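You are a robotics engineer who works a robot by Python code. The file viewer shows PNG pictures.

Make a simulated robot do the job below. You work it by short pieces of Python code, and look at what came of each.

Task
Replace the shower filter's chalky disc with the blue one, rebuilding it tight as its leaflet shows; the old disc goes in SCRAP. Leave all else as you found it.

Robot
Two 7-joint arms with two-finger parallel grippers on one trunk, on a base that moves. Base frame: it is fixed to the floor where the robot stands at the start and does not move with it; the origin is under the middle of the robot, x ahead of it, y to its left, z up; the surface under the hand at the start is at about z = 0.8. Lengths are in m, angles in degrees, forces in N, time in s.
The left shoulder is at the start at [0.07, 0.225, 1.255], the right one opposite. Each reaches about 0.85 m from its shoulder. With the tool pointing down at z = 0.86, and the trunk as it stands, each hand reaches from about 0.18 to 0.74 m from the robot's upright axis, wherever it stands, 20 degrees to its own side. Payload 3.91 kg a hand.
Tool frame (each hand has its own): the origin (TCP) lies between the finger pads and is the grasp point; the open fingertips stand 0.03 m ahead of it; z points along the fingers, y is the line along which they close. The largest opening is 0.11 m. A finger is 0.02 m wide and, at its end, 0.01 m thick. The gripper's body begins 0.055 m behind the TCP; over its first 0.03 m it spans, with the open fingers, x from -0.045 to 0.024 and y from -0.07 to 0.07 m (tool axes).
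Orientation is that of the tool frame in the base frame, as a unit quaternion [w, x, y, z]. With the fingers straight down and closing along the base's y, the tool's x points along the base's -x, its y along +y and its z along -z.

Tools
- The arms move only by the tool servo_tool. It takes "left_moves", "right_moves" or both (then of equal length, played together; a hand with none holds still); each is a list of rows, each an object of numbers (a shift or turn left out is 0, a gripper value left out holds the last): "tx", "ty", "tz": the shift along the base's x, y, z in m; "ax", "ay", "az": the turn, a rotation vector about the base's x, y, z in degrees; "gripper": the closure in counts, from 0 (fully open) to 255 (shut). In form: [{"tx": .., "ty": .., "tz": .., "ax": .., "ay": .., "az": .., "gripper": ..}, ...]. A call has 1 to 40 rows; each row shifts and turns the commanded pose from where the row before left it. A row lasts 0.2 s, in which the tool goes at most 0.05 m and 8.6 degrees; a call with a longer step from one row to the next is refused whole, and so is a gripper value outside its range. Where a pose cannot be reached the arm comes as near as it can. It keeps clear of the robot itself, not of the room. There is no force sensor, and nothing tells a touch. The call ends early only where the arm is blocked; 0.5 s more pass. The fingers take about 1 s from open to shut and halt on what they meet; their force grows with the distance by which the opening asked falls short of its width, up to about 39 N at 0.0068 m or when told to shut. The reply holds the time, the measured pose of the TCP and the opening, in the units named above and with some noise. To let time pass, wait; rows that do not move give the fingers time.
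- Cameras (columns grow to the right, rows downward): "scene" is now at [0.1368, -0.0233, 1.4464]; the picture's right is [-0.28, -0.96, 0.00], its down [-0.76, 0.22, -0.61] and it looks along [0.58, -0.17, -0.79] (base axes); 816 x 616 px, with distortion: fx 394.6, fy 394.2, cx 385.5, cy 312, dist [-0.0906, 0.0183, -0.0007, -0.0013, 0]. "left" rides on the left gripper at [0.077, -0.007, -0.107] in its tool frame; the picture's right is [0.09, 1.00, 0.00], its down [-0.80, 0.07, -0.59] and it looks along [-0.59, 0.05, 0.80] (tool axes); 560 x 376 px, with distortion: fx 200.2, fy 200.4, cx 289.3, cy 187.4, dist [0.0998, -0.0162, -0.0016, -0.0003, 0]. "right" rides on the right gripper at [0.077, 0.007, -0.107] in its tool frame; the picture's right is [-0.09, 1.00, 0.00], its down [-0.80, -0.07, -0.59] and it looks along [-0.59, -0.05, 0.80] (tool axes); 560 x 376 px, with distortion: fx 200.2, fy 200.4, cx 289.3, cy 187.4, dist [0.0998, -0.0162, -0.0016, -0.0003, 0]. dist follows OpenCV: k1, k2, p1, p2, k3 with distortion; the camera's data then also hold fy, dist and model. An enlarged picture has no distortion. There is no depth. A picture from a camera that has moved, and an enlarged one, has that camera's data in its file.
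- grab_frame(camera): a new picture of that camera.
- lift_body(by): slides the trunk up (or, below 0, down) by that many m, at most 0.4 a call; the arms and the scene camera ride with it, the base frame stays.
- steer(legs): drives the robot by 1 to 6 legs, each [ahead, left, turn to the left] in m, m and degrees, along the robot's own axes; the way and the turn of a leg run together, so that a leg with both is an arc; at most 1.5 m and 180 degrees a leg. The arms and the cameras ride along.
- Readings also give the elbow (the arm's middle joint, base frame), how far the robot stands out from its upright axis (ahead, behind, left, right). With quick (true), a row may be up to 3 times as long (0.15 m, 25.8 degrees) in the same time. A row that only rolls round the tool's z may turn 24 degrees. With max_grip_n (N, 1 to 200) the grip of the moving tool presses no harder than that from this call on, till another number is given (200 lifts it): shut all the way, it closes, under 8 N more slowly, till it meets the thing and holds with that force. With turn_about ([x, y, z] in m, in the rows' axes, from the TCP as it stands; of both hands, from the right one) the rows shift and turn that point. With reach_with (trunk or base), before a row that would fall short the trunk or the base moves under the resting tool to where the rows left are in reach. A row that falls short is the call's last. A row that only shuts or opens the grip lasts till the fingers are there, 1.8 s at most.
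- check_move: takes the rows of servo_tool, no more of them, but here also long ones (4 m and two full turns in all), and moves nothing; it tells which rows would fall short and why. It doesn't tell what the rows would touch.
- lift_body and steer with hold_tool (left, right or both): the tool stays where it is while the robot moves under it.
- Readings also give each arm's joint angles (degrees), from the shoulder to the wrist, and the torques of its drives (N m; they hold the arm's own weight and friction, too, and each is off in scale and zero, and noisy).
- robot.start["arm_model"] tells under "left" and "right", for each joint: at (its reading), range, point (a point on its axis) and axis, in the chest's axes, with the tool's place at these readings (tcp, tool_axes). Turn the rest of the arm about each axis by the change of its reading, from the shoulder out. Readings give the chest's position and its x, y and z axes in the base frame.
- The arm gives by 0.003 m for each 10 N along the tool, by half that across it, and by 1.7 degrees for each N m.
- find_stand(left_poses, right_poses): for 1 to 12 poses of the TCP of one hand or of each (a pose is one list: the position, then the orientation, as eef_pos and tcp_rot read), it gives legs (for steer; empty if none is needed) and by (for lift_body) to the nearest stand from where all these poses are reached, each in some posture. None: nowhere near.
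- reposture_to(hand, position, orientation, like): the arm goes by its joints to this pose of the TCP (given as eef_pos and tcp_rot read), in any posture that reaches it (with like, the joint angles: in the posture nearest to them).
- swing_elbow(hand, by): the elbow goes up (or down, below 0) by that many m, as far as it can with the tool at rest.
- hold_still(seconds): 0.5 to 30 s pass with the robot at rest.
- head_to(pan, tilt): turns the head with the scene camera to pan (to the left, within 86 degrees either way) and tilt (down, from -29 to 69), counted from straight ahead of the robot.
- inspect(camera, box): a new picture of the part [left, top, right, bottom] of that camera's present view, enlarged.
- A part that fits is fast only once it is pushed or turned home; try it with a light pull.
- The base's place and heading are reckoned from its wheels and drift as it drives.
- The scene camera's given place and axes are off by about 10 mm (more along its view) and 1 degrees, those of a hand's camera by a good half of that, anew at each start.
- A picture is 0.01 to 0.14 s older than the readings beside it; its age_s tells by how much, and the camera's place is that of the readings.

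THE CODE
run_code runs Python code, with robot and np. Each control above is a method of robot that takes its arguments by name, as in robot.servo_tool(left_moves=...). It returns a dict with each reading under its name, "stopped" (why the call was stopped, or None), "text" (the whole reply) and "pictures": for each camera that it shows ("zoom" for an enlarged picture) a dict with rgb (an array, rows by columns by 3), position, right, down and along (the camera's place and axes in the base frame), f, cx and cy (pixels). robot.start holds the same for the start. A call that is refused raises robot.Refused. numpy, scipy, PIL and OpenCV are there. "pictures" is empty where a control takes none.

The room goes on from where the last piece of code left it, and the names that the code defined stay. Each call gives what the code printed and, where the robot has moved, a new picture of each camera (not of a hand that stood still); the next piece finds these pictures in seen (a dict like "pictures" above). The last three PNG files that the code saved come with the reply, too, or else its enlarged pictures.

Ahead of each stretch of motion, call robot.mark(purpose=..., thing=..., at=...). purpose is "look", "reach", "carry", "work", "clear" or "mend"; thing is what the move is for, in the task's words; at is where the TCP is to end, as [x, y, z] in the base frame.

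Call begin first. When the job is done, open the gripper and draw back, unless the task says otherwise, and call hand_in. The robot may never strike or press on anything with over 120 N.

Request:
begin()

```text
The code runs in /workdir/runs/start0.
time_s: 0.0
left_eef_pos: [0.5388, 0.2486, 1.1868]
left_tcp_rot: [0.0, 0.0, 1.0, -0.001]
left_grip_width: 0.1099
left_joint angles: [137.8, 29.4, -131.9, 81.3, -83.8, 41.5, 128.8]
left_joint torques: [14.24, -2.42, 7.57, -3.39, -0.07, 0.12, 0.11]
left_elbow: [0.263, 0.3604, 1.4433]
right_eef_pos: [0.4161, -0.1537, 1.0865]
right_tcp_rot: [-0.001, 0.001, 1.0, 0.0]
right_grip_width: 0.1099
right_joint angles: [120.0, 41.7, -105.9, 117.7, -83.7, 21.5, 164.1]
right_joint torques: [11.83, -1.34, 6.91, -3.77, 0.03, 0.06, 0.03]
right_elbow: [0.2773, -0.4071, 1.3681]
trunk travel left (down, up): [-0.75, 0.19]
robot x, y, heading: [0.0016, 0.0, 0.1]
stands out: [0.593, 0.265, 0.441, 0.481]
chest position: [0.0059, -0.0003, 1.2551]
chest axes: [[1.0, 0.0, -0.0042], [0.0, 1.0, -0.0001], [0.0042, 0.0001, 1.0]]
head pan, tilt: [-16.2, 52.3]
at 0 s; pictures: scene, right, left
```

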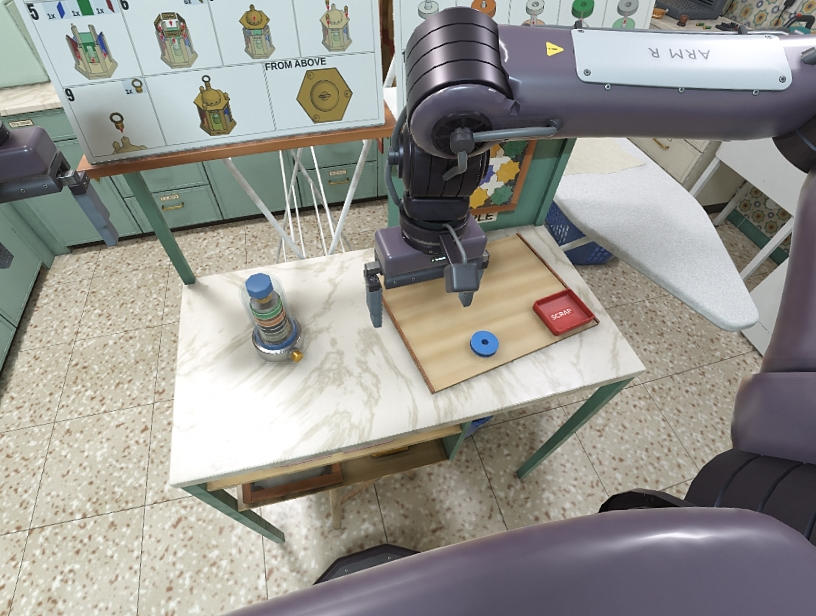

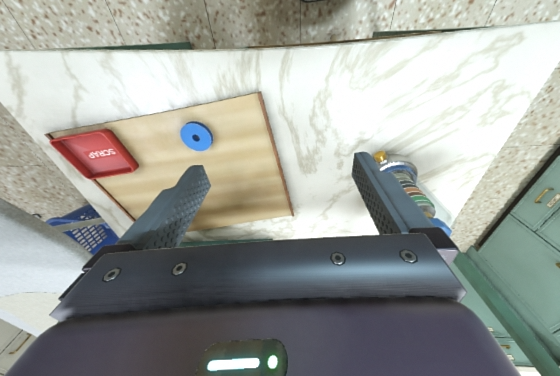

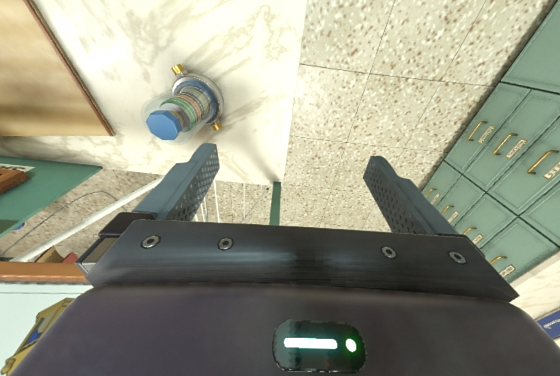

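```python
from PIL import Image
import json
print({k:v for k,v in robot.start.items() if k not in ('pictures','text')})
r=robot.inspect(camera='scene',box=[215,255,345,375])
Image.fromarray(r['pictures']['zoom']['rgb']).save('a.png')
print({k:v for k,v in r['pictures']['zoom'].items() if k!='rgb'})
r=robot.inspect(camera='scene',box=[380,0,680,230])
Image.fromarray(r['pictures']['zoom']['rgb']).save('b.png')
r=robot.inspect(camera='left',box=[125,50,245,150])
Image.fromarray(r['pictures']['zoom']['rgb']).save('c.png')
print({k:v for k,v in robot.start['pictures']['scene'].items() if k!='rgb'})
```

```text
{'stopped': None, 'time_s': 0.0, 'left_eef_pos': [0.5388, 0.2486, 1.1868], 'left_tcp_rot': [0.0, 0.0, 1.0, -0.001], 'left_grip_width': 0.1099, 'left_joint angles': [137.8, 29.4, -131.9, 81.3, -83.8, 41.5, 128.8], 'left_joint torques': [14.24, -2.42, 7.57, -3.39, -0.07, 0.12, 0.11], 'left_elbow': [0.263, 0.3604, 1.4433], 'right_eef_pos': [0.4161, -0.1537, 1.0865], 'right_tcp_rot': [-0.001, 0.001, 1.0, 0.0], 'right_grip_width': 0.1099, 'right_joint angles': [120.0, 41.7, -105.9, 117.7, -83.7, 21.5, 164.1], 'right_joint torques': [11.83, -1.34, 6.91, -3.77, 0.03, 0.06, 0.03], 'right_elbow': [0.2773, -0.4071, 1.3681], 'trunk travel left (down, up)': [-0.75, 0.19], 'robot x, y, heading': [0.0016, 0.0, 0.1], 'stands out': [0.593, 0.265, 0.441, 0.481], 'chest position': [0.0059, -0.0003, 1.2551], 'chest axes': [[1.0, 0.0, -0.0042], [0.0, 1.0, -0.0001], [0.0042, 0.0001, 1.0]], 'head pan, tilt': [-16.2, 52.3], 'arm_model': {'left': {'at': [137.76, 29.39, -131.86, 81.3, -83.77, 41.52, 128.82], 'range': [[-66.0, 170.0], [-23.0, 147.0], [-147.0, 147.0], [2.0, 144.0], [-84.0, 84.0], [-115.0, 115.0], [-172.0, 172.0]], 'point': [[0.0647, 0.1549, 0.0005], [0.0647, 0.2249, 0.0005], [0.1171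, 0.2691, 0.0588], [0.2544, 0.3591, 0.1913], [0.4974, 0.2091, 0.1832], [0.529, 0.2479, 0.1273], [0.5294, 0.2479, 0.0723]], 'axis': [[0.0, -1.0, -0.0001], [-0.7432, -0.0001, 0.6691], [-0.583, -0.4907, -0.6476], [0.3344, 0.5815, -0.7417], [-0.4643, -0.5832, -0.6666], [-0.779, 0.627, -0.006], [-0.0078, -0.0001, 1.0]], 'slides': [False, False, False, False, False, False, False], 'tcp': [0.5305, 0.2479, -0.0627], 'tool_axes': [[-1.0, 0.0003, -0.0078], [0.0003, 1.0, 0.0001], [0.0078, 0.0001, -1.0]]}, 'right': {'at': [120.03, 41.71, -105.95, 117.73, -83.75, 21.47, 164.11], 'range': [[-66.0, 170.0], [-23.0, 147.0], [-147.0, 147.0], [2.0, 144.0], [-84.0, 84.0], [-115.0, 115.0], [-172.0, 172.0]], 'point': [[0.0647, -0.1551, 0.0005], [0.0647, -0.2251, 0.0005], [0.1227, -0.285, 0.0343], [0.2719, -0.4104, 0.115], [0.3786, -0.1462, 0.0941], [0.4055, -0.1537, 0.0245], [0.4059, -0.1537, -0.0305]], 'axis': [[0.0, -1.0, -0.0001], [0.5041, 0.0001, -0.8636], [0.6447, -0.6654, 0.3763], [-0.3268, 0.205, 0.9226], [0.8922, -0.255, 0.3728], [0.2742, 0.9617, 0.0015], [0.0074, -0.0005, -1.0]], 'slides': [False, False, False, False, False, False, False], 'tcp': [0.4069, -0.1538, -0.1655], 'tool_axes': [[-1.0, 0.0004, -0.0074], [0.0004, 1.0, -0.0005], [0.0074, -0.0005, -1.0]]}}}
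{'position': array([ 0.1368, -0.0233,  1.4464]), 'right': array([-0.2783, -0.9605,  0.0013]), 'down': array([-0.7624,  0.2201, -0.6085]), 'along': array([ 0.5842, -0.1703, -0.7936]), 'f': 1976.3, 'cx': 943.9, 'cy': 290.1, 'age_s': 0.04}
{'position': array([ 0.1368, -0.0233,  1.4464]), 'right': array([-0.2783, -0.9605,  0.0013]), 'down': array([-0.7624,  0.2201, -0.6085]), 'along': array([ 0.5842, -0.1703, -0.7936]), 'f': 394.6, 'cx': 385.5, 'cy': 312.0, 'fy': 394.2, 'dist': array([-0.0906,  0.0183, -0.0007, -0.0013,  0.    ]), 'model': 'radial', 'age_s': 0.04}
at 0 s; pictures: a.png, b.png, c.png
```

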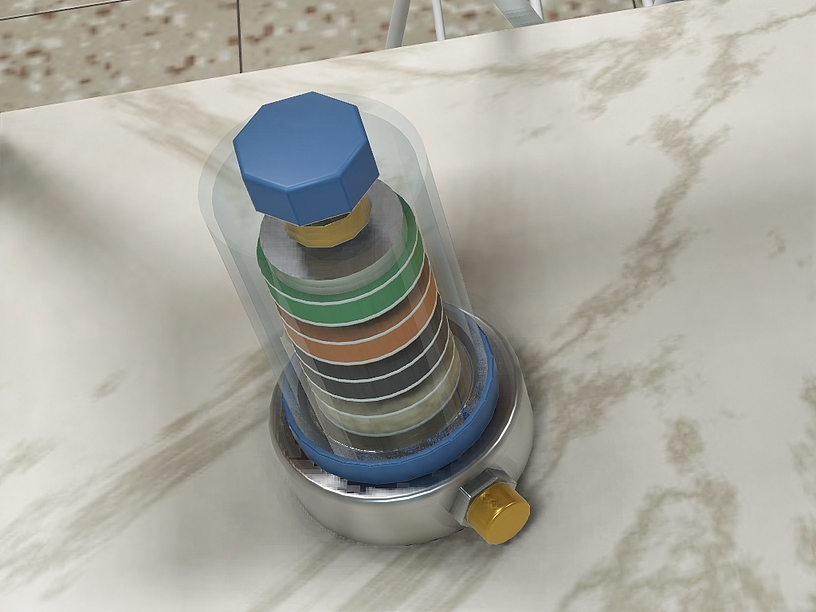

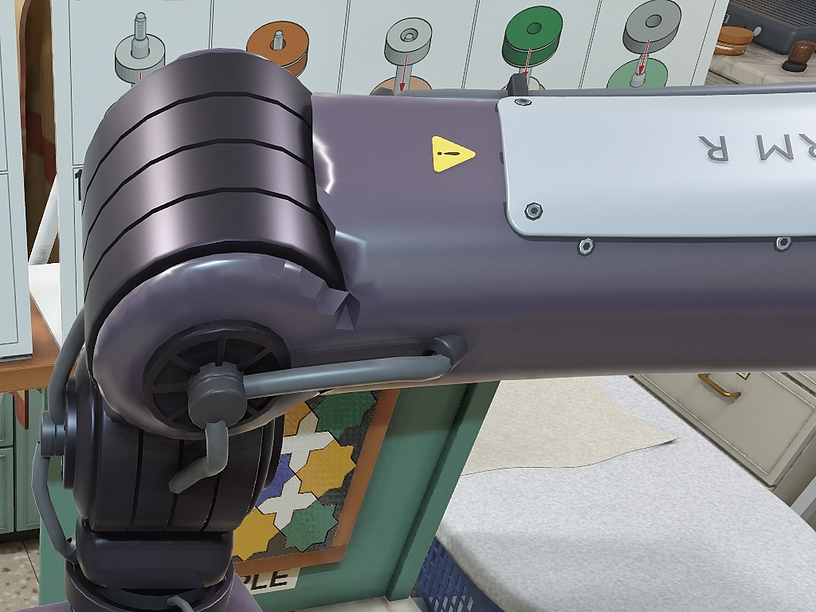

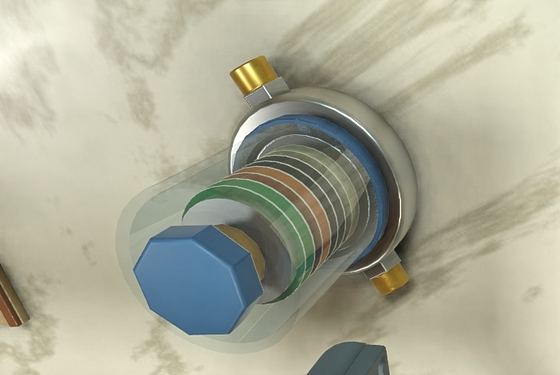

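```python
robot.mark(purpose='look',thing='leaflet',at=[0.416,-0.154,1.087])
r=robot.head_to(pan=-28,tilt=15)
print(r['text'])
```

```text
time_s: 1.4
left_eef_pos: [0.5388, 0.2487, 1.1866]
left_tcp_rot: [-0.001, 0.0, 1.0, -0.001]
left_grip_width: 0.1099
left_joint angles: [137.7, 29.4, -131.9, 81.2, -83.8, 41.5, 128.7]
left_joint torques: [14.13, -2.33, 7.54, -3.61, -0.09, 0.19, 0.14]
left_elbow: [0.263, 0.3604, 1.4433]
right_eef_pos: [0.4165, -0.1538, 1.0862]
right_tcp_rot: [-0.001, 0.001, 1.0, 0.0]
right_grip_width: 0.1099
right_joint angles: [120.0, 41.7, -106.0, 117.6, -83.8, 21.5, 164.0]
right_joint torques: [11.55, -1.26, 6.97, -3.95, -0.08, 0.14, -0.09]
right_elbow: [0.2773, -0.4071, 1.3681]
trunk travel left (down, up): [-0.75, 0.19]
robot x, y, heading: [0.0016, 0.0, 0.1]
stands out: [0.593, 0.265, 0.441, 0.481]
chest position: [0.0059, -0.0003, 1.2551]
chest axes: [[1.0, 0.0, -0.0042], [0.0, 1.0, -0.0001], [0.0042, 0.0001, 1.0]]
head pan, tilt: [-28.1, 15.1]
at 1 s; pictures: scene
```

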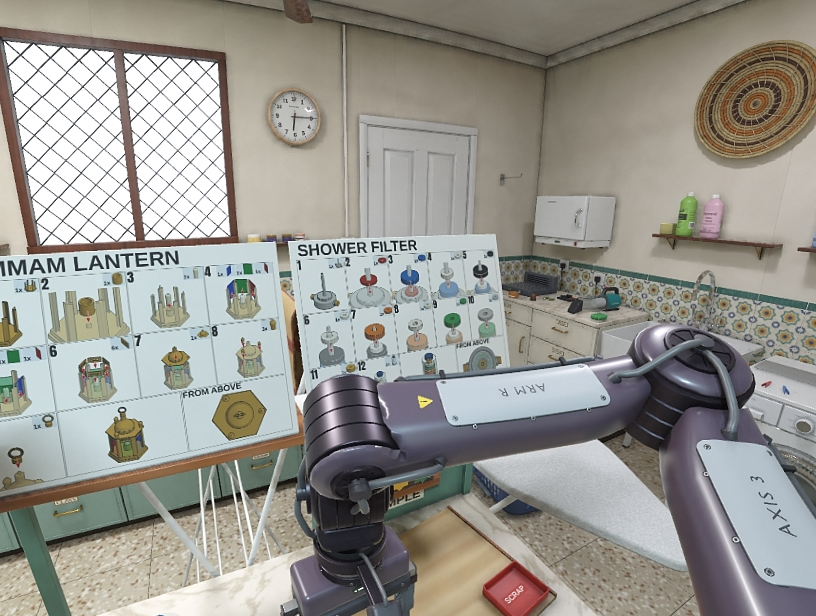

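```python
def Z(cam,box,name):
    r=robot.inspect(camera=cam,box=list(box))
    p=r['pictures']['zoom']
    Image.fromarray(p['rgb']).save(name)
    return p
Z('scene',[290,245,420,325],'a.png')
Z('scene',[385,240,515,320],'b.png')
Z('scene',[295,300,425,400],'c.png')
```

```text
at 1 s; pictures: a.png, b.png, c.png
```

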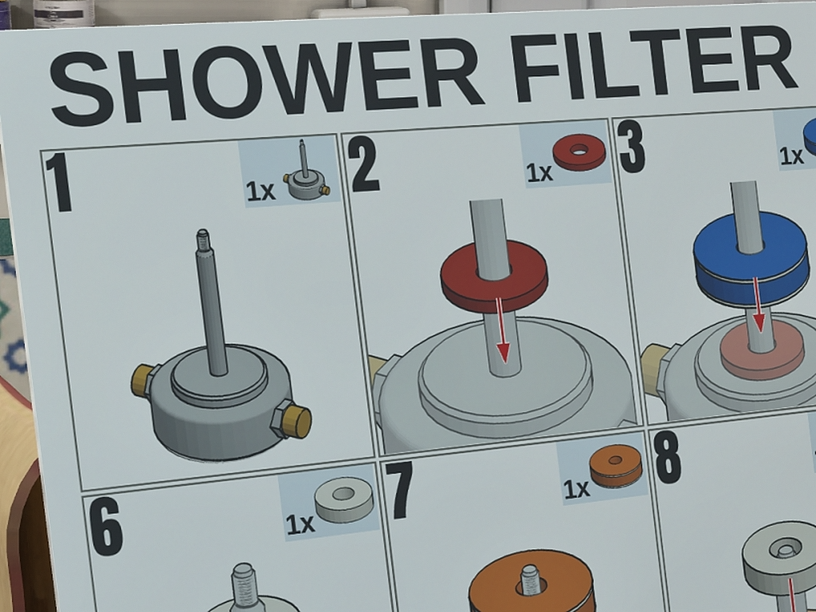

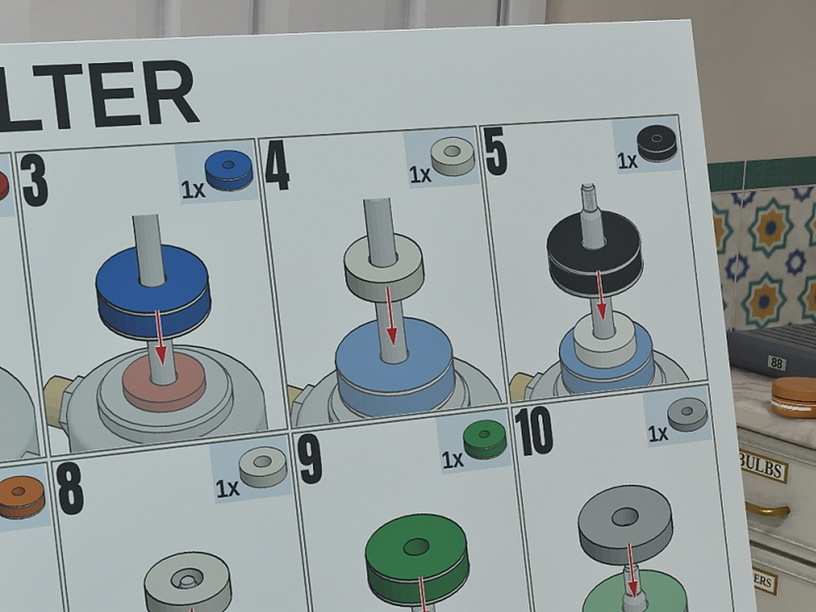

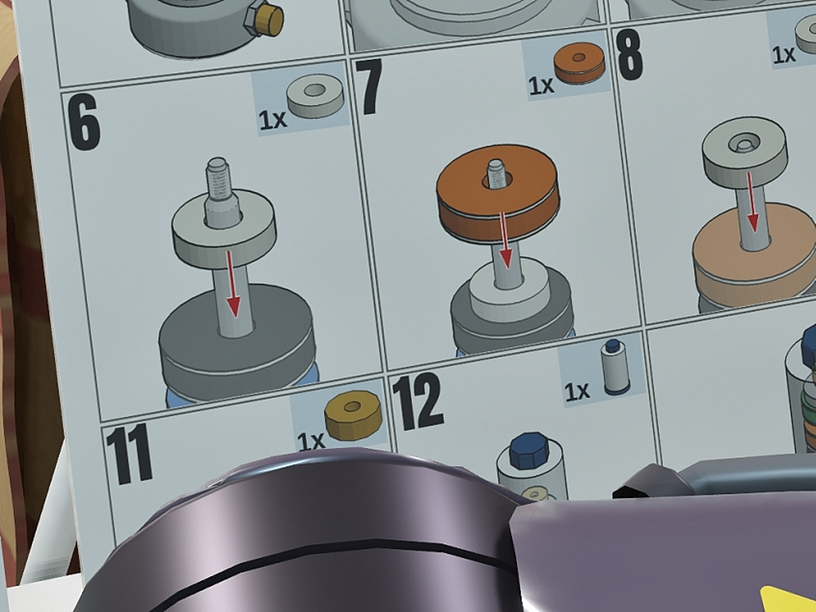

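```python
Z('scene',[390,290,520,390],'a.png')
Z('scene',[285,225,525,405],'b.png')
```

```text
at 1 s; pictures: a.png, b.png
```

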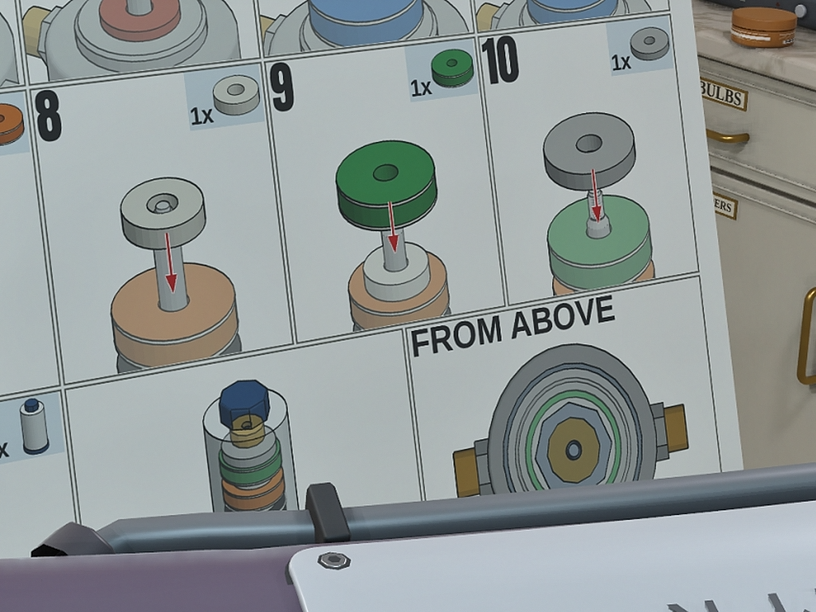

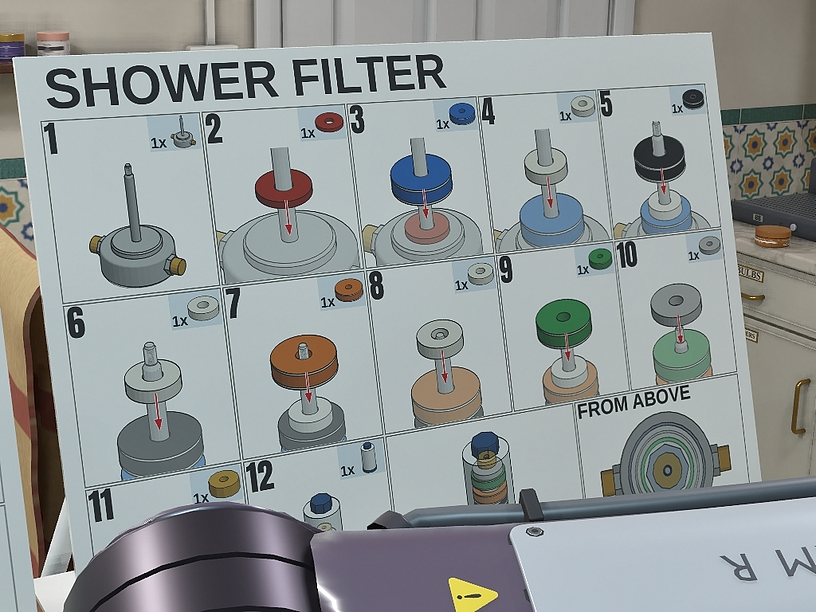

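```python
import cv2
from scipy.spatial.transform import Rotation as Rot
from scipy.optimize import least_squares
def camR(p): return np.array([p['right'],p['down'],p['along']],float)
def Kd(p):
    K=np.array([[p['f'],0,p['cx']],[0,p.get('fy',p['f']),p['cy']],[0,0,1.]])
    d=np.array(p.get('dist',np.zeros(5)),float)
    return K,d
def ray(p,u,v):
    K,d=Kd(p)
    n=cv2.undistortPointsIter(np.array([[[u,v]]],float),K,d,None,None,(3,100,1e-9))[0,0]
    w=camR(p).T@np.array([n[0],n[1],1.])
    return np.array(p['position'],float),w/np.linalg.norm(w)
def proj(p,X):
    X=np.atleast_2d(np.array(X,float));K,d=Kd(p)
    c=(X-np.array(p['position']))@camR(p).T
    uv,_=cv2.projectPoints(c,np.zeros(3),np.zeros(3),K,d)
    return uv[:,0,:]
def onz(p,u,v,z):
    o,d=ray(p,u,v);return o+d*(z-o[2])/d[2]
def tri(obs):
    A=np.zeros((3,3));b=np.zeros(3);rs=[]
    for p,u,v in obs:
        o,d=ray(p,u,v);M=np.eye(3)-np.outer(d,d);A+=M;b+=M@o;rs.append((M,o))
    X=np.linalg.solve(A,b)
    return X,[round(float(np.linalg.norm(M@(X-o))),4) for M,o in rs]
np.set_printoptions(precision=4,suppress=True,linewidth=160)
S0=robot.start['pictures']
print(tri([(S0['scene'],259,284),(S0['left'],161,124)]))
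print('brass',tri([(S0['scene'],297,356),(S0['left'],178,69),(S0['right'],380,157)]))
print('blue',tri([(S0['scene'],485,342),(S0['right'],196,138)]))
print('board corner',tri([(S0['scene'],434,392),(S0['right'],261,92)]))
robot.mark(purpose='look',thing='shower filter',at=[0.416,-0.154,1.087])
r=robot.head_to(pan=0,tilt=52)
Z('scene',[320,240,460,380],'a.png')
Z('right',[350,135,470,245],'b.png')
Z('right',[160,105,235,165],'c.png')
```

```text
(array([0.5923, 0.0543, 0.9777]), [0.0003, 0.0003])
brass (array([0.5478, 0.0243, 0.8165]), [0.0043, 0.005, 0.0074])
blue (array([ 0.4659, -0.3164,  0.8473]), [0.009, 0.009])
board corner (array([ 0.4186, -0.2033,  0.7858]), [0.0046, 0.0046])
at 3 s; pictures: scene, a.png, b.png, c.png
```

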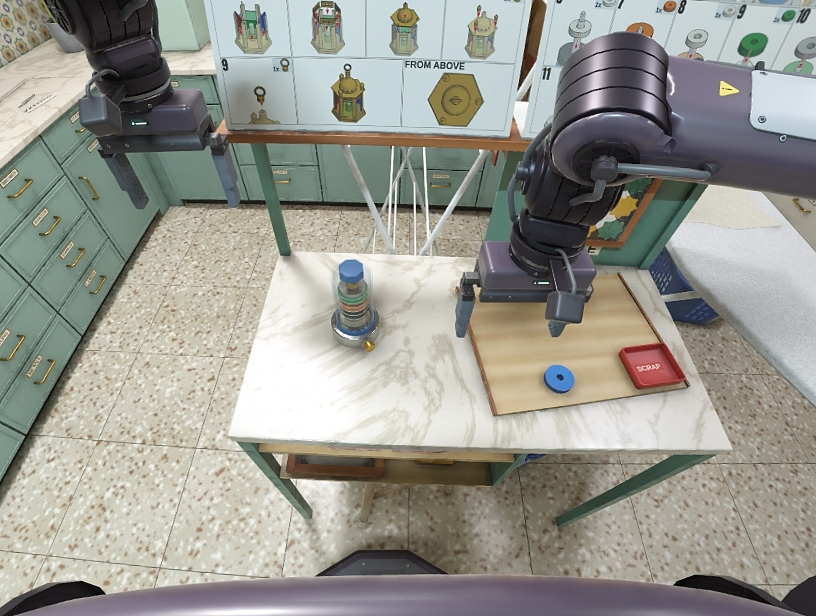

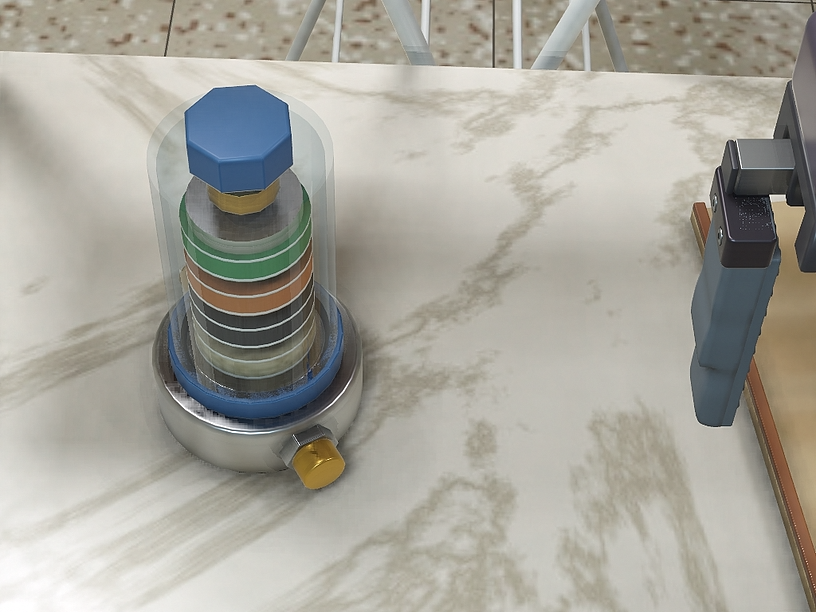

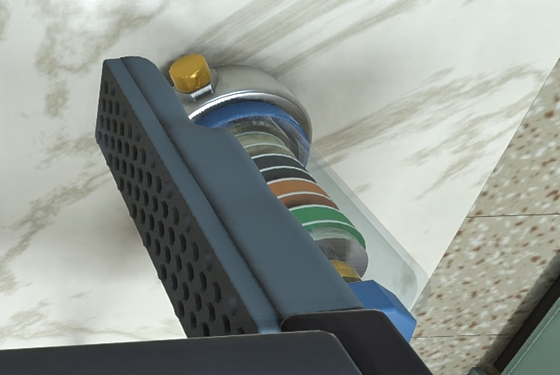

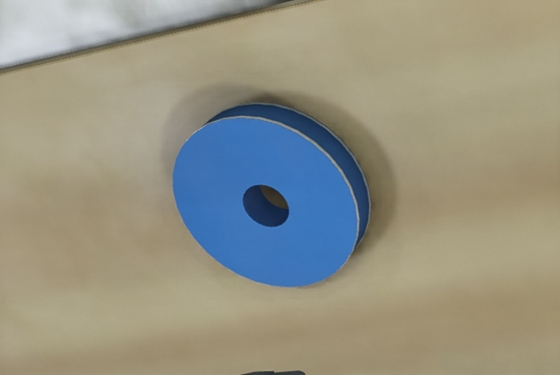

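```python
A1=Z('scene',[305,252,405,356],'a.png')
B1=Z('left',[130,55,235,145],'b.png')
C1=Z('scene',[530,330,700,410],'c.png')
for p in (A1,B1,C1): print({k:v for k,v in p.items() if k!='rgb'},p['rgb'].shape)
S1=seen['scene']
```

```text
{'position': array([0.1405, 0.0002, 1.4467]), 'right': array([ 0.0009, -1.    ,  0.0001]), 'down': array([-0.7909, -0.0008, -0.612 ]), 'along': array([ 0.612 ,  0.0005, -0.7909]), 'f': 2308.1, 'cx': 587.1, 'cy': 352.8, 'age_s': 0.046} (612, 816, 3)
{'position': array([0.4636, 0.2404, 1.2932]), 'right': array([-0.0879,  0.9962, -0.0006]), 'down': array([0.8025, 0.0713, 0.5925]), 'along': array([ 0.5902,  0.0516, -0.8056]), 'f': 869.1, 'cx': 720.0, 'cy': 548.8, 'age_s': 0.037} (375, 560, 3)
{'position': array([0.1405, 0.0002, 1.4467]), 'right': array([ 0.0009, -1.    ,  0.0001]), 'down': array([-0.7909, -0.0008, -0.612 ]), 'along': array([ 0.612 ,  0.0005, -0.7909]), 'f': 1698.4, 'cx': -630.8, 'cy': 40.7, 'age_s': 0.046} (612, 816, 3)
at 3 s; pictures: a.png, b.png, c.png
```

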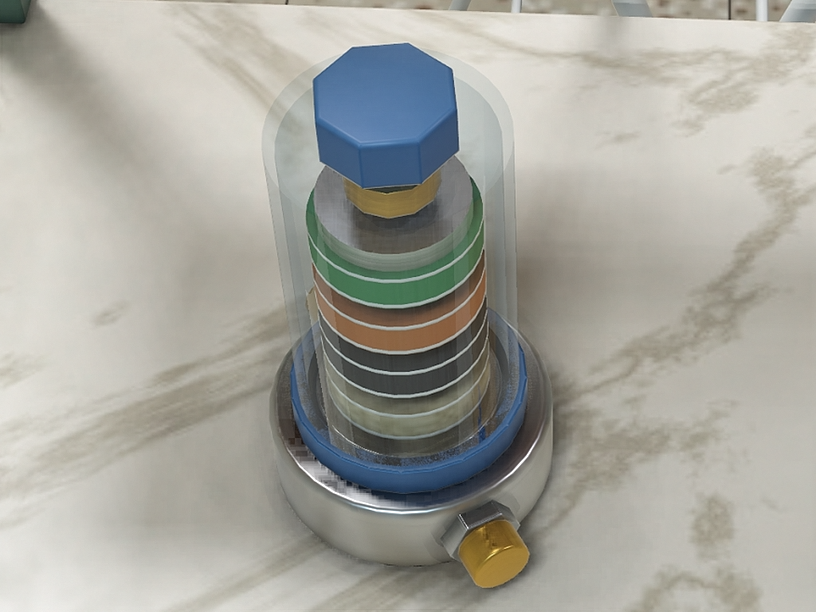

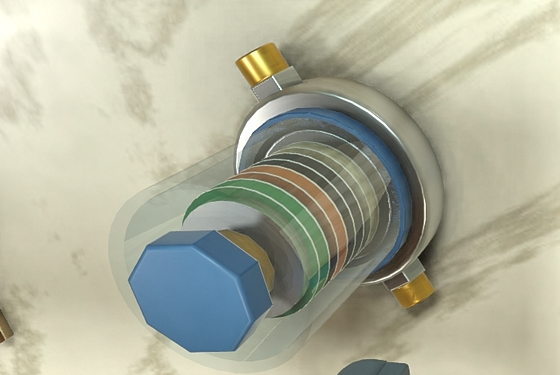

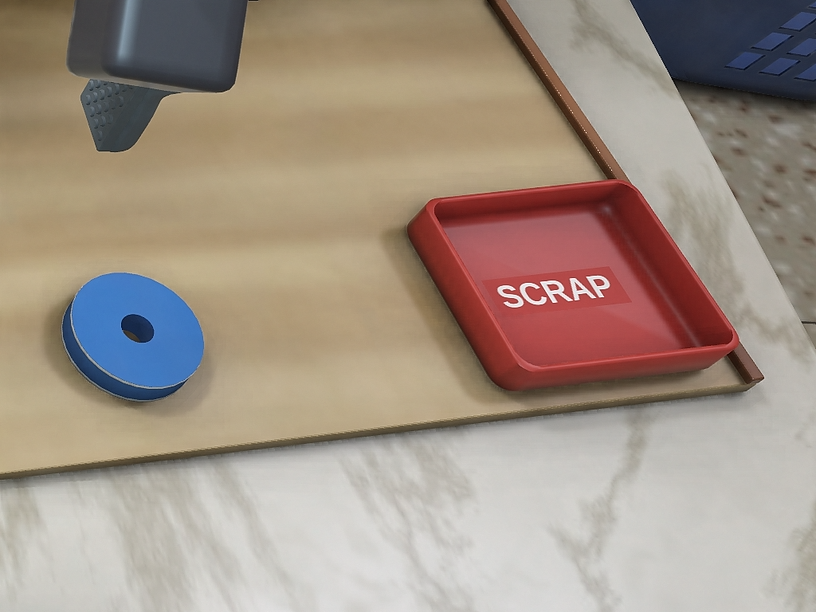

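```python
oa=np.array([(406,43),(452,70),(456,110),(416,142),(359,143),(316,119),(314,78),(352,47)],float)
ob=np.array([(147,245),(194,244),(236,274),(249,321),(229,350),(188,350),(146,323),(128,277)],float)
def poly(c,R,ph,n=8): 
    a=np.radians(ph)+np.arange(n)*2*np.pi/n
    return np.c_[c[0]+R*np.cos(a),c[1]+R*np.sin(a),np.full(n,c[2])]
def near(P,Q):
    d=P[:,None,:]-Q[None,:,:];i=np.argmin((d**2).sum(2),1);return (P-Q[i]).ravel()
def f(x): 
    V=poly(x[:3],x[3],x[4]);return np.r_[near(oa,proj(A1,V)),near(ob,proj(B1,V))]
best=min((least_squares(f,[.592,.054,.978,.02,ph],x_scale=[.001]*4+[1]) for ph in (0,10,20,30,40)),key=lambda s:s.cost)
print(best.x,np.abs(best.fun).max())
K0=best.x
def circ(c,R,n=180): return poly(c,R,0,n)
def fitring(p,pts,cxy,R0=.025,z0=.9):
    pts=np.array(pts,float)
    def g(x):
        Q=proj(p,circ([cxy[0],cxy[1],x[1]],x[0],3000));d=pts[:,None]-Q[None];return np.sqrt((d**2).sum(2).min(1))
    s=least_squares(g,[R0,z0],x_scale=[.001,.001],diff_step=1e-4);return s.x,np.abs(s.fun).max()
for nm,pts,R0,z0 in [('green top',[(306,212),(330,258),(398,282),(470,250),(484,205)],.027,.92),
 ('green bot',[(309,245),(340,287),(400,308),(470,277)],.027,.9),
 ('orange top',[(313,270),(345,308),(402,329),(470,298)],.027,.9),
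 ('orange bot',[(318,298),(350,336),(404,353),(470,323)],.027,.88),
 ('black top',[(321,320),(350,354),(405,373),(470,345)],.027,.88),
 ('black bot',[(325,348),(352,378),(406,396),(470,368)],.027,.86),
 ('chalk top',[(328,368),(355,398),(407,415),(470,387)],.027,.85),
 ('chalk bot',[(332,395),(358,421),(408,438),(470,410)],.027,.84),
 ('plate top',[(315,197),(345,242),(395,255),(450,238),(473,195)],.024,.93),
 ('bowl top',[(263,135),(290,78),(345,50),(470,65),(513,125)],.036,.96),
 ('blue ring',[(291,385),(330,455),(410,478),(490,447),(527,385)],.038,.84),
 ('base',[(271,415),(310,490),(400,520),(510,480),(553,410)],.046,.83)]:
    print(nm,fitring(A1,pts,K0[:2],R0,z0))
print('port near',tri([(A1,500,567),(B1,255,49)]))
print('blue disc',onz(C1,137,328,.815),onz(C1,72,318,.815),onz(C1,204,340,.815))
print('scrap',[onz(C1,u,v,.82) for u,v in [(425,198),(625,180),(742,343),(522,368)]])
print('table',[onz(S1,u,v,.8) for u,v in [(229,436),(731,449),(280,252),(495,415),(690,387),(621,273),(457,287)]])
```

```text
[ 0.5945  0.057   0.9802  0.021  28.3006] 6.380966927300392
green top (array([0.0265, 0.9285]), np.float64(2.7567064372795773))
green bot (array([0.0272, 0.9178]), np.float64(2.849693341297584))
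orange top (array([0.027 , 0.9079]), np.float64(3.413694256035259))
orange bot (array([0.0268, 0.8956]), np.float64(2.3958319596736817))
black top (array([0.0269, 0.8858]), np.float64(2.34999092106438))
black bot (array([0.0272, 0.8745]), np.float64(2.5241513214885845))
chalk top (array([0.0273, 0.8647]), np.float64(3.3236209094784277))
chalk bot (array([0.0276, 0.8531]), np.float64(4.207704529483483))
plate top (array([0.0234, 0.9364]), np.float64(2.193910127331474))
bowl top (array([0.0357, 0.9636]), np.float64(3.6586974393240066))
blue ring (array([0.0388, 0.8465]), np.float64(5.541434330530383))
base (array([0.0469, 0.8346]), np.float64(4.983333263933959))
port near (array([0.5349, 0.0279, 0.8264]), [0.0004, 0.0004])
blue disc [ 0.4785 -0.3188  0.815 ] [ 0.4832 -0.293   0.815 ] [ 0.473 -0.345  0.815]
scrap [array([ 0.5393, -0.4592,  0.82  ]), array([ 0.5487, -0.5505,  0.82  ]), array([ 0.4692, -0.5625,  0.82  ]), array([ 0.4579, -0.4676,  0.82  ])]
table [array([0.3742, 0.2657, 0.8   ]), array([ 0.3393, -0.6014,  0.8   ]), array([0.8205, 0.2506, 0.8   ]), array([ 0.4136, -0.1907,  0.8   ]), array([ 0.4605, -0.5792,  0.8   ]), array([ 0.7562, -0.5485,  0.8   ]), array([ 0.7103, -0.1558,  0.8   ])]
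at 3 s; pictures: none, as the robot has not moved
```

```python
AM=robot.start['arm_model']
LAST={k:v for k,v in r.items()}
def q2R(q): return Rot.from_quat([q[1],q[2],q[3],q[0]]).as_matrix()
def R2q(R):
    q=Rot.from_matrix(R).as_quat();return [float(q[3]),float(q[0]),float(q[1]),float(q[2])]
def fk(h,q,st=None,allp=False):
    st=st or LAST;m=AM[h];T=np.eye(4);pts=[]
    for i in range(7):
        p=np.array(m['point'][i]);a=np.array(m['axis'][i]);a=a/np.linalg.norm(a)
        pts.append(T[:3,:3]@p+T[:3,3])
        R=Rot.from_rotvec(a*np.radians(q[i]-m['at'][i])).as_matrix()
        Ti=np.eye(4);Ti[:3,:3]=R;Ti[:3,3]=p-R@p;T=T@Ti
    C=np.array(st['chest axes']).T;c=np.array(st['chest position'])
    P=C@(T[:3,:3]@np.array(m['tcp'])+T[:3,3])+c;R=C@T[:3,:3]@np.array(m['tool_axes']).T
    if allp: return P,R,[C@p+c for p in pts]
    return P,R
def ik(h,P,R,q0,st=None,w=0.002):
    lo,hi=np.array(AM[h]['range']).T;q0=np.clip(np.array(q0,float),lo+.01,hi-.01)
    def f(q):
        p,r_=fk(h,q,st);return np.r_[(p-P)*1000,np.degrees(Rot.from_matrix(r_@R.T).as_rotvec())*3,(q-q0)*w]
    s=least_squares(f,q0,bounds=(lo,hi));return s.x,np.linalg.norm(s.fun[:6])
def Rz(a): return Rot.from_euler('z',a,degrees=True).as_matrix()
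def ori(head,tilt):
    # fingers point toward azimuth head, tilted 'tilt' deg from straight down; camera on top / ahead
    h=np.radians(head);t=np.radians(tilt)
    z=np.array([np.cos(h)*np.sin(t),np.sin(h)*np.sin(t),-np.cos(t)]);x=np.array([np.cos(h)*np.cos(t),np.sin(h)*np.cos(t),np.sin(t)])
    return np.c_[x,np.cross(z,x),z]
print(fk('left',LAST['left_joint angles']),fk('right',LAST['right_joint angles']))
ax=np.array([.594,.056])
for head in (26,40,50):
    R=ori(head,63);P=np.r_[ax,.822]-R[:,2]*.018
    for q0 in ([30,30,-30,90,0,0,0],[60,40,-70,100,-40,20,90]):
        q,e=ik('right',P,R,q0);print('R',head,q.round(0),round(e,2),fk('right',q,allp=True)[2][3])
for head in (180,90,0,-90):
    q,e=ik('left',np.r_[ax,.996],ori(head,0),[137.8,29.4,-131.9,81.3,-83.8,41.5,128.8+head-180]);print('L',head,q.round(0),round(e,2),fk('left',q,allp=True)[2][3])
for head in (0,20,45,70,90):
    R=ori(head,40)
    for P in ([.594,.056,.88],[.478,-.319,.835],[.5,-.51,.85]):
        q,e=ik('right',np.array(P),R,[60,40,-70,100,-40,20,60]);print('Rd',head,P,q.round(0),round(e,2))
```

```text
(array([0.5364, 0.2482, 1.1898]), array([[-1.    ,  0.0002,  0.003 ],
       [ 0.0002,  1.    ,  0.0002],
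       [-0.003 ,  0.0002, -1.    ]])) (array([ 0.4124, -0.1545,  1.0877]), array([[-1.    ,  0.0011,  0.0017],
       [ 0.0011,  1.    , -0.0012],
       [-0.0017, -0.0012, -1.    ]]))
R 26 [  55.   21. -105.   80.   19.  -36. -105.] 0.0 [ 0.3021 -0.314   1.0853]
R 26 [  2. -10. -21.  80.   0. -23. 170.] 0.0 [ 0.0979 -0.1642  0.9623]
R 40 [  52.   26.  -96.   79.   10.  -18. -114.] 0.0 [ 0.2876 -0.3378  1.0803]
R 40 [  6.  -7. -14.  78. -22. -25. 172.] 0.0 [ 0.1193 -0.182   0.9619]
R 50 [  53.   27.  -96.   76.    4.   -6. -116.] 0.0 [ 0.2912 -0.3437  1.0888]
R 50 [ 11.  -6.  -8.  73. -37. -26. 172.] 0.0 [ 0.1459 -0.1893  0.9665]
L 180 [ 107.    3. -126.   61.  -67.   32.  149.] 0.0 [0.3608 0.2223 1.334 ]
L 90 [ 107.    3. -126.   61.  -67.   32.   59.] 0.0 [0.3608 0.2223 1.334 ]
L 0 [ 107.    3. -126.   61.  -67.   32.  -31.] 0.0 [0.3608 0.2222 1.334 ]
L -90 [ 107.    3. -126.   61.  -67.   32. -121.] 0.0 [0.3608 0.2222 1.334 ]
Rd 0 [0.594, 0.056, 0.88] [  92.   -8. -128.   72.  -49.  -26.   -8.] 0.0
Rd 0 [0.478, -0.319, 0.835] [  57.   76. -100.  112.   -9.  -35.  -83.] 0.0
Rd 0 [0.5, -0.51, 0.85] [ 50.  86. -88.  91. -12.  -5. -89.] 0.0
Rd 20 [0.594, 0.056, 0.88] [  96.    1. -132.   80.  -30.  -23.  -30.] 0.0
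Rd 20 [0.478, -0.319, 0.835] [  53.   79.  -94.  108.  -10.  -16. -100.] 0.0
Rd 20 [0.5, -0.51, 0.85] [  54.   84.  -90.   82.  -15.   14. -106.] 0.0
Rd 45 [0.594, 0.056, 0.88] [  95.    9. -133.   80.  -14.   -9.  -61.] 0.0
Rd 45 [0.478, -0.319, 0.835] [  57.   78.  -95.   99.  -19.    8. -119.] 0.0
Rd 45 [0.5, -0.51, 0.85] [  77.   76. -116.   68.  -19.   38. -125.] 0.0
Rd 70 [0.594, 0.056, 0.88] [  94.    9. -137.   72.   -5.   14.  -81.] 0.0
Rd 70 [0.478, -0.319, 0.835] [  76.   70. -113.   87.  -28.   28. -137.] 0.0
Rd 70 [0.5, -0.51, 0.85] [  87.   61. -147.   51.    4.   63. -122.] 0.0
Rd 90 [0.594, 0.056, 0.88] [ 49.  -7.  -7.  35. -74. -48. 172.] 0.0
Rd 90 [0.478, -0.319, 0.835] [ 37.  50. -38.  60. -84.  11. 172.] 2.08
Rd 90 [0.5, -0.51, 0.85] [  67.   38. -136.    7.  -55.   90.  172.] 9.26
at 3 s; pictures: none, as the robot has not moved
```

```python
def tiles(cam,nx,ny,box=None):
    W,H=(816,616) if cam=='scene' else (560,376)
    box=box or (0,0,W,H);out=[]
    xs=np.linspace(box[0],box[2],nx+1);ys=np.linspace(box[1],box[3],ny+1)
    for j in range(ny):
        for i in range(nx):
            rr=robot.inspect(camera=cam,box=[int(xs[i]),int(ys[j]),int(xs[i+1]),int(ys[j+1])])
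            p=rr['pictures']['zoom'];p['cam']=cam;out.append(p)
    return out
CORR={c:np.zeros(6) for c in ('scene','left','right')}
def cor(p,cam=None,x=None):
    cam=cam or p['cam'];x=CORR[cam] if x is None else x
    R=camR(p);U,_,Vt=np.linalg.svd(R);R=U@Vt
    R2=Rot.from_rotvec(x[3:]).as_matrix()@R
    q=dict(p);q['position']=np.array(p['position'])+R.T@x[:3];q['right'],q['down'],q['along']=R2;q['cam']=cam
    return q
X0,X1,Y0,Y1,RES=.30,.85,-.65,.30,.0007
def rect(ps,z=.8):
    xs=np.arange(X1,X0,-RES);ys=np.arange(Y1,Y0,-RES)
    G=np.stack(np.meshgrid(xs,ys,indexing='ij'),-1).reshape(-1,2);G=np.c_[G,np.full(len(G),z)]
    out=np.zeros((len(xs),len(ys),3),np.uint8);idx=-np.ones((len(xs),len(ys)),int)
    for k,p in enumerate(ps):
        c=(G-np.array(p['position']))@camR(p).T
        u=(p['f']*c[:,0]/c[:,2]+p['cx']).reshape(len(xs),-1);v=(p['f']*c[:,1]/c[:,2]+p['cy']).reshape(len(xs),-1)
        H,W=p['rgb'].shape[:2];m=(u>=0)&(u<W-1)&(v>=0)&(v<H-1)&(c[:,2].reshape(u.shape)>0)
        im=cv2.remap(p['rgb'],u.astype('f4'),v.astype('f4'),cv2.INTER_LINEAR)
        out[m]=im[m];idx[m]=k
    return out,idx
V={}
V['s0']=tiles('scene',3,2,(220,240,740,460))
V['l0']=tiles('left',2,2,(0,0,330,220))
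V['r0']=tiles('right',3,2,(0,0,560,250))
RI={k:rect(v) for k,v in V.items()}
for k,n in zip(RI,'abc'): Image.fromarray(RI[k][0]).save(n+'.png')
```

```text
at 3 s; pictures: a.png, b.png, c.png
```

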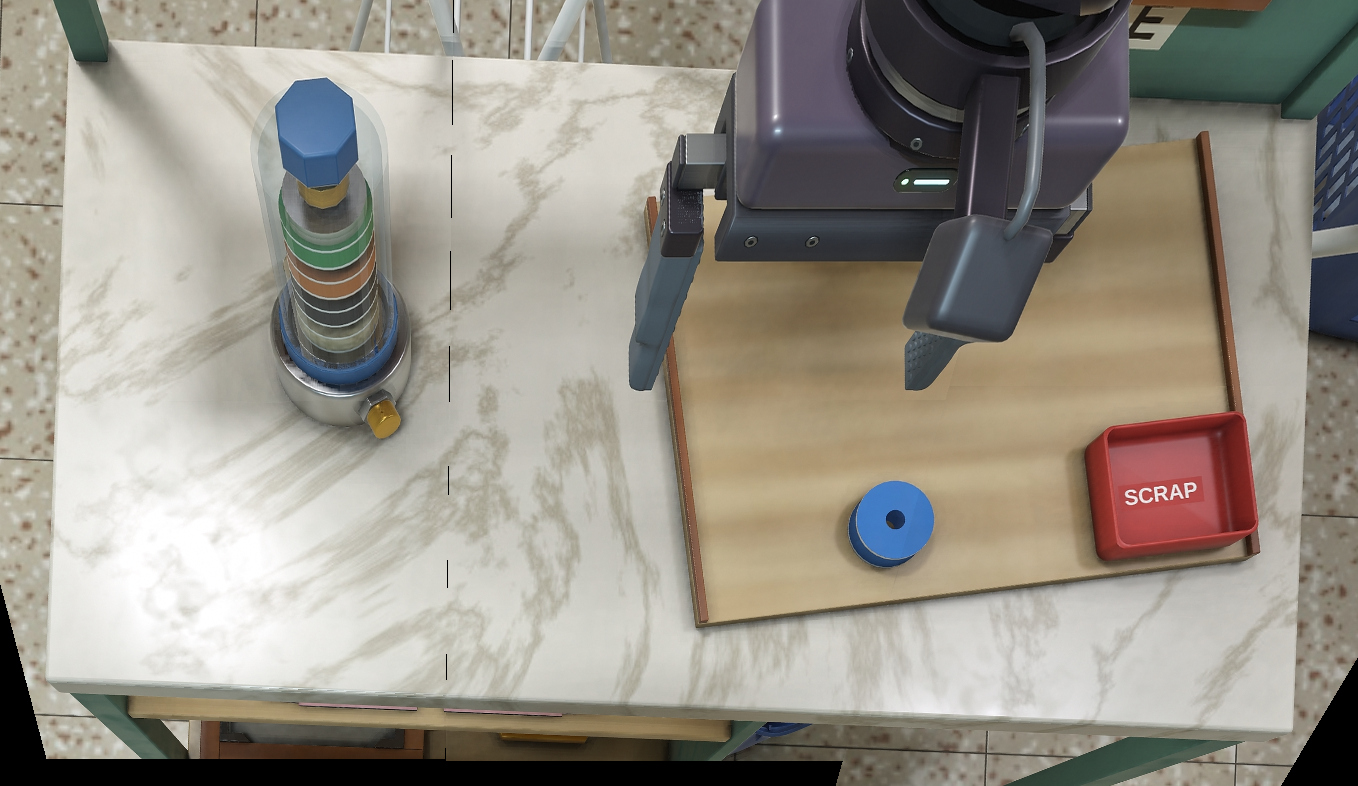

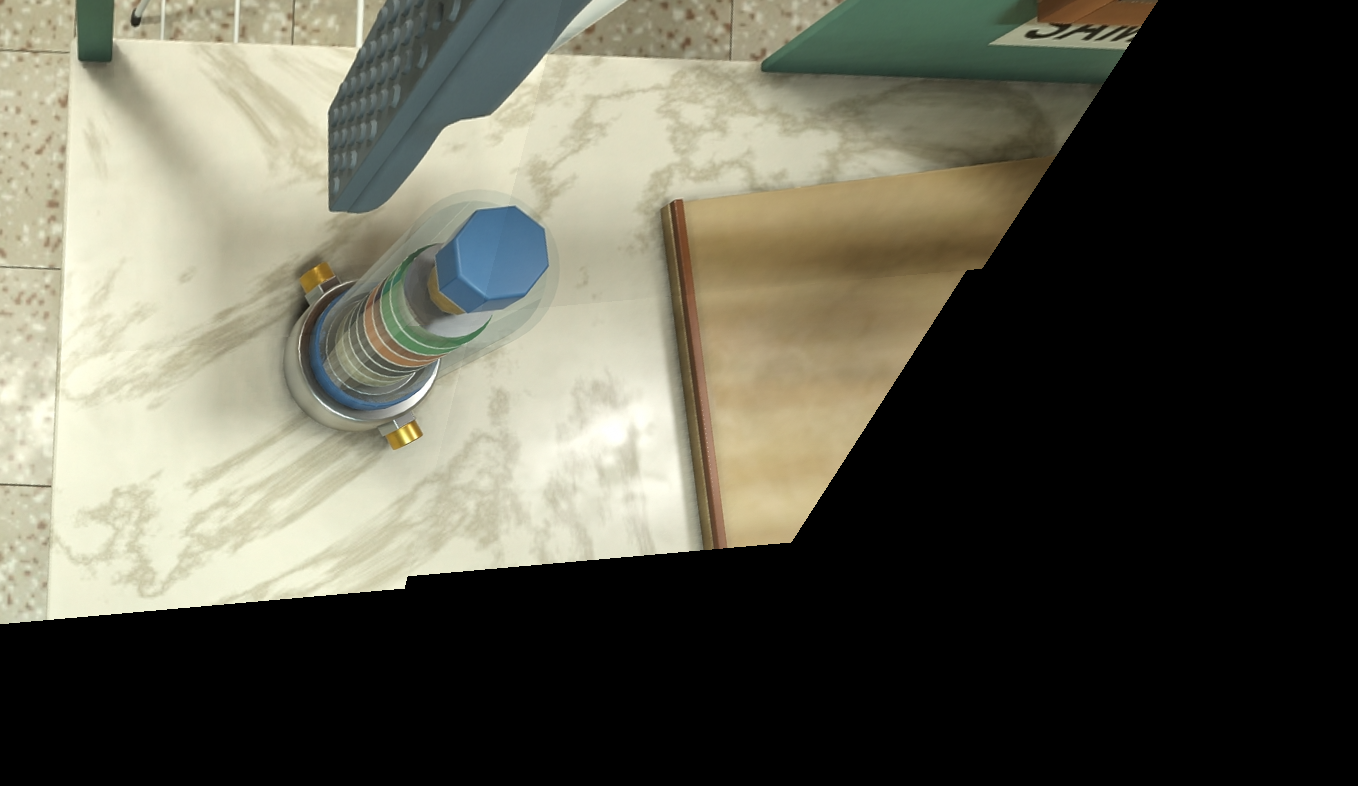

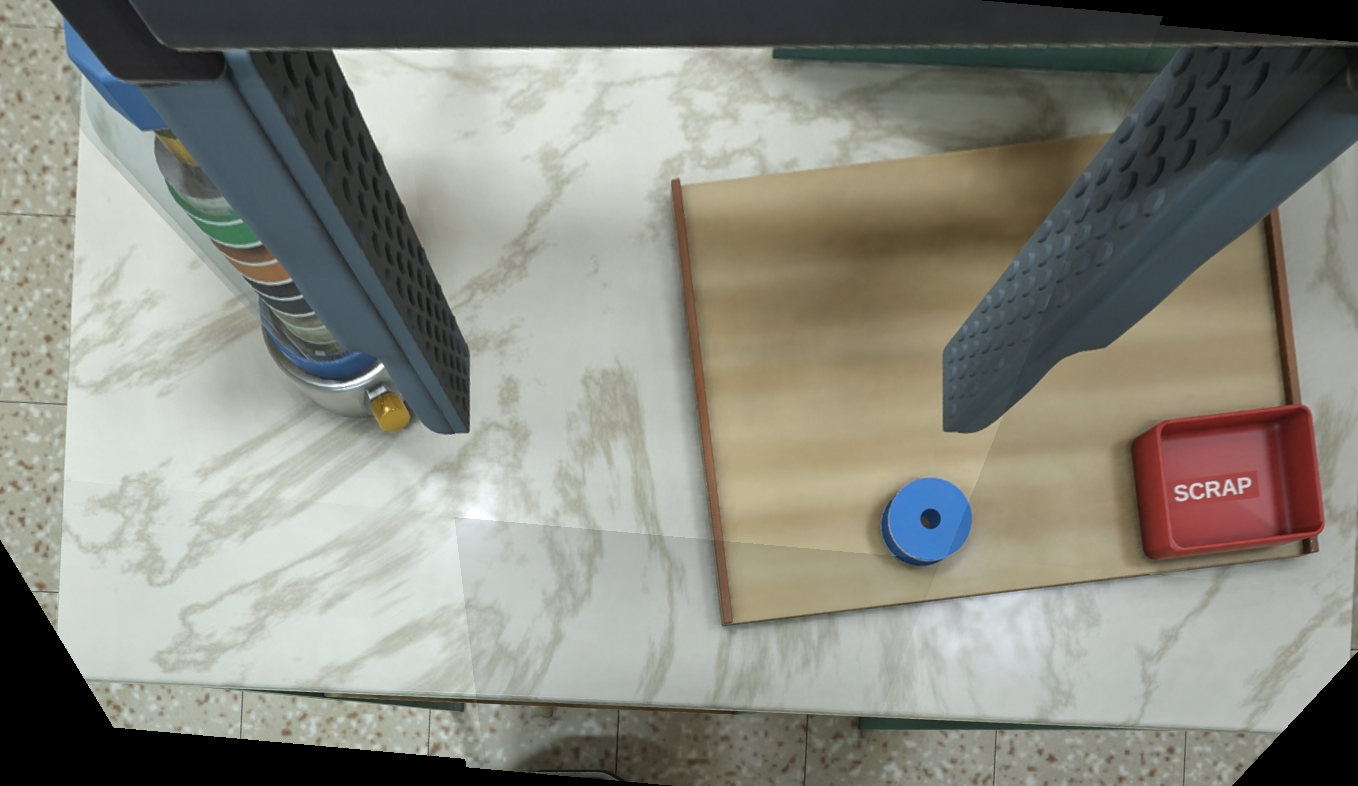

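```python
def hp(im):
    g=cv2.cvtColor(im,cv2.COLOR_RGB2GRAY).astype('f4');g=np.log(g+5)
    return cv2.GaussianBlur(g,(0,0),1.5)-cv2.GaussianBlur(g,(0,0),9)
def marble(im,idx):
    f=im.astype('f4');mx=f.max(2);mn=f.min(2)
    m=(idx>=0)&(mx>105)&((mx-mn)/(mx+1)<.27)&(f[...,2]<f[...,0]+14)
    return cv2.erode(m.astype('u1'),np.ones((9,9),'u1'))
def px2w(u,v,z): return np.array([X1-v*RES,Y1-u*RES,z])
def match(ka,kb,z=.8,S=60,h=26,step=30,thr=.72):
    pa=[cor(p) for p in V[ka]];pb=[cor(p) for p in V[kb]]
    ia,xa=rect(pa,z);ib,xb=rect(pb,z);A=hp(ia);B=hp(ib);ma=marble(ia,xa);mb=marble(ib,xb);out=[]
    for v in range(60+h,690-h,step):
        for u in range(80+h,1300-h,step):
            if ma[v-h:v+h+1,u-h:u+h+1].mean()<.995: continue
            T=A[v-h:v+h+1,u-h:u+h+1]
            if T.std()<.008: continue
            u0,v0=max(u-h-S,0),max(v-h-S,0);W=B[v0:v+h+S+1,u0:u+h+S+1]
            c=cv2.matchTemplate(W,T,cv2.TM_CCOEFF_NORMED);j,i=np.unravel_index(c.argmax(),c.shape)
            if c[j,i]<thr or j in(0,c.shape[0]-1) or i in(0,c.shape[1]-1): continue
            di=.5*(c[j,i-1]-c[j,i+1])/(c[j,i-1]-2*c[j,i]+c[j,i+1]);dj=.5*(c[j-1,i]-c[j+1,i])/(c[j-1,i]-2*c[j,i]+c[j+1,i])
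            ub,vb=u0+i+h+di,v0+j+h+dj;iu,iv=int(round(ub)),int(round(vb))
            if mb[iv-h:iv+h+1,iu-h:iu+h+1].mean()<.99: continue
            a=pa[xa[v,u]];b=pb[xb[iv,iu]]
            da=camR(a)@(px2w(u,v,z)-a['position']);db=camR(b)@(px2w(ub,vb,z)-b['position'])
            out.append((da/da[2],db/db[2]))
    return out
M={}
for a,b in (('s0','l0'),('s0','r0'),('l0','r0')):
    M[a,b]=match(a,b);print(a,b,len(M[a,b]))
PS={'scene':(.007,.012),'left':(.004,.008),'right':(.004,.008)}
EXTRA=[]
def BA(verbose=True):
    keys=sorted({k for ab in M for k in ab});cams=['scene','left','right']
    def f(x):
        C={c:x[6*i:6*i+6] for i,c in enumerate(cams)};z=x[18];res=[]
        P={}
        for i,k in enumerate(keys):
            e=x[19+6*i:25+6*i];P[k]=cor(V[k][0],x=C[V[k][0]['cam']]+e);res+=[e[:3]/.0004,e[3:]/.0015]
        for i,c in enumerate(cams): res+=[C[c][:3]/PS[c][0],C[c][3:]/PS[c][1]]
        res.append([(z-.8)/.02])
        for fn in EXTRA: res.append(fn(C,z))
        n0=sum(len(np.atleast_1d(q)) for q in res)
        for (a,b),m in M.items():
            if not m: continue
            w=[]
            for k,j in ((a,0),(b,1)):
                d=np.array([t[j] for t in m])@camR(P[k]);o=P[k]['position'];w.append(o+d*((z-o[2])/d[:,2])[:,None])
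            e=(w[0]-w[1])[:,:2].ravel()/.0008
            res.append(np.sign(e)*np.sqrt(np.log1p(e**2)))
        f.n0=n0
        return np.concatenate([np.atleast_1d(q) for q in res])
    x0=np.r_[CORR['scene'],CORR['left'],CORR['right'],ZT,np.zeros(6*len(keys))]
    s=least_squares(f,x0,x_scale=.001)
    cov=np.linalg.inv(s.jac.T@s.jac);sd=np.sqrt(np.diag(cov))
    for i,c in enumerate(cams):
        CORR[c]=s.x[6*i:6*i+6].copy()
        if verbose: print(c,(CORR[c][:3]*1000).round(1),np.degrees(CORR[c][3:]).round(2),'sd',(sd[6*i:6*i+3]*1000).round(1),np.degrees(sd[6*i+3:6*i+6]).round(2))
    print('table z',s.x[18].round(4),sd[18].round(4),'median res',np.median(np.abs(s.fun[f.n0:])).round(2))
    BA.view={k:s.x[19+6*i:25+6*i] for i,k in enumerate(keys)}
    return s.x[18]
ZT=.8
ZT=BA()
for ab in list(M): M[ab]=match(*ab,z=ZT,S=12);print(ab,len(M[ab]))
ZT=BA()
FL=Z('left',[185,130,245,180],'a.png');FL2=Z('left',[350,140,410,190],'b.png');FS=Z('scene',[440,270,580,350],'c.png')
```

```text
s0 l0 97
s0 r0 173
l0 r0 109
scene [ -0.5  -6.2 -10.2] [ 0.14 -0.49  0.22] sd [3.  2.8 4.2] [0.12 0.2  0.23]
left [-7.9 -0.7  1.7] [ 0.24 -0.27 -0.11] sd [3.4 3.  2.8] [0.14 0.2  0.24]
right [ 7.6 -2.5  1.1] [-0.02 -0.27  0.1 ] sd [3.3 2.8 2.8] [0.11 0.19 0.23]
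table z 0.8071 0.0058 median res 0.26
('s0', 'l0') 109
('s0', 'r0') 181
('l0', 'r0') 112
scene [ -0.5  -6.2 -10.8] [ 0.17 -0.53  0.25] sd [3.  2.8 4.2] [0.12 0.2  0.23]
left [-7.5 -0.8  2. ] [ 0.19 -0.22 -0.07] sd [3.4 3.  2.8] [0.13 0.19 0.24]
right [ 7.1 -2.4  1. ] [-0.08 -0.23  0.13] sd [3.3 2.8 2.8] [0.11 0.18 0.23]
table z 0.8063 0.0058 median res 0.17
at 3 s; pictures: a.png, b.png, c.png
```

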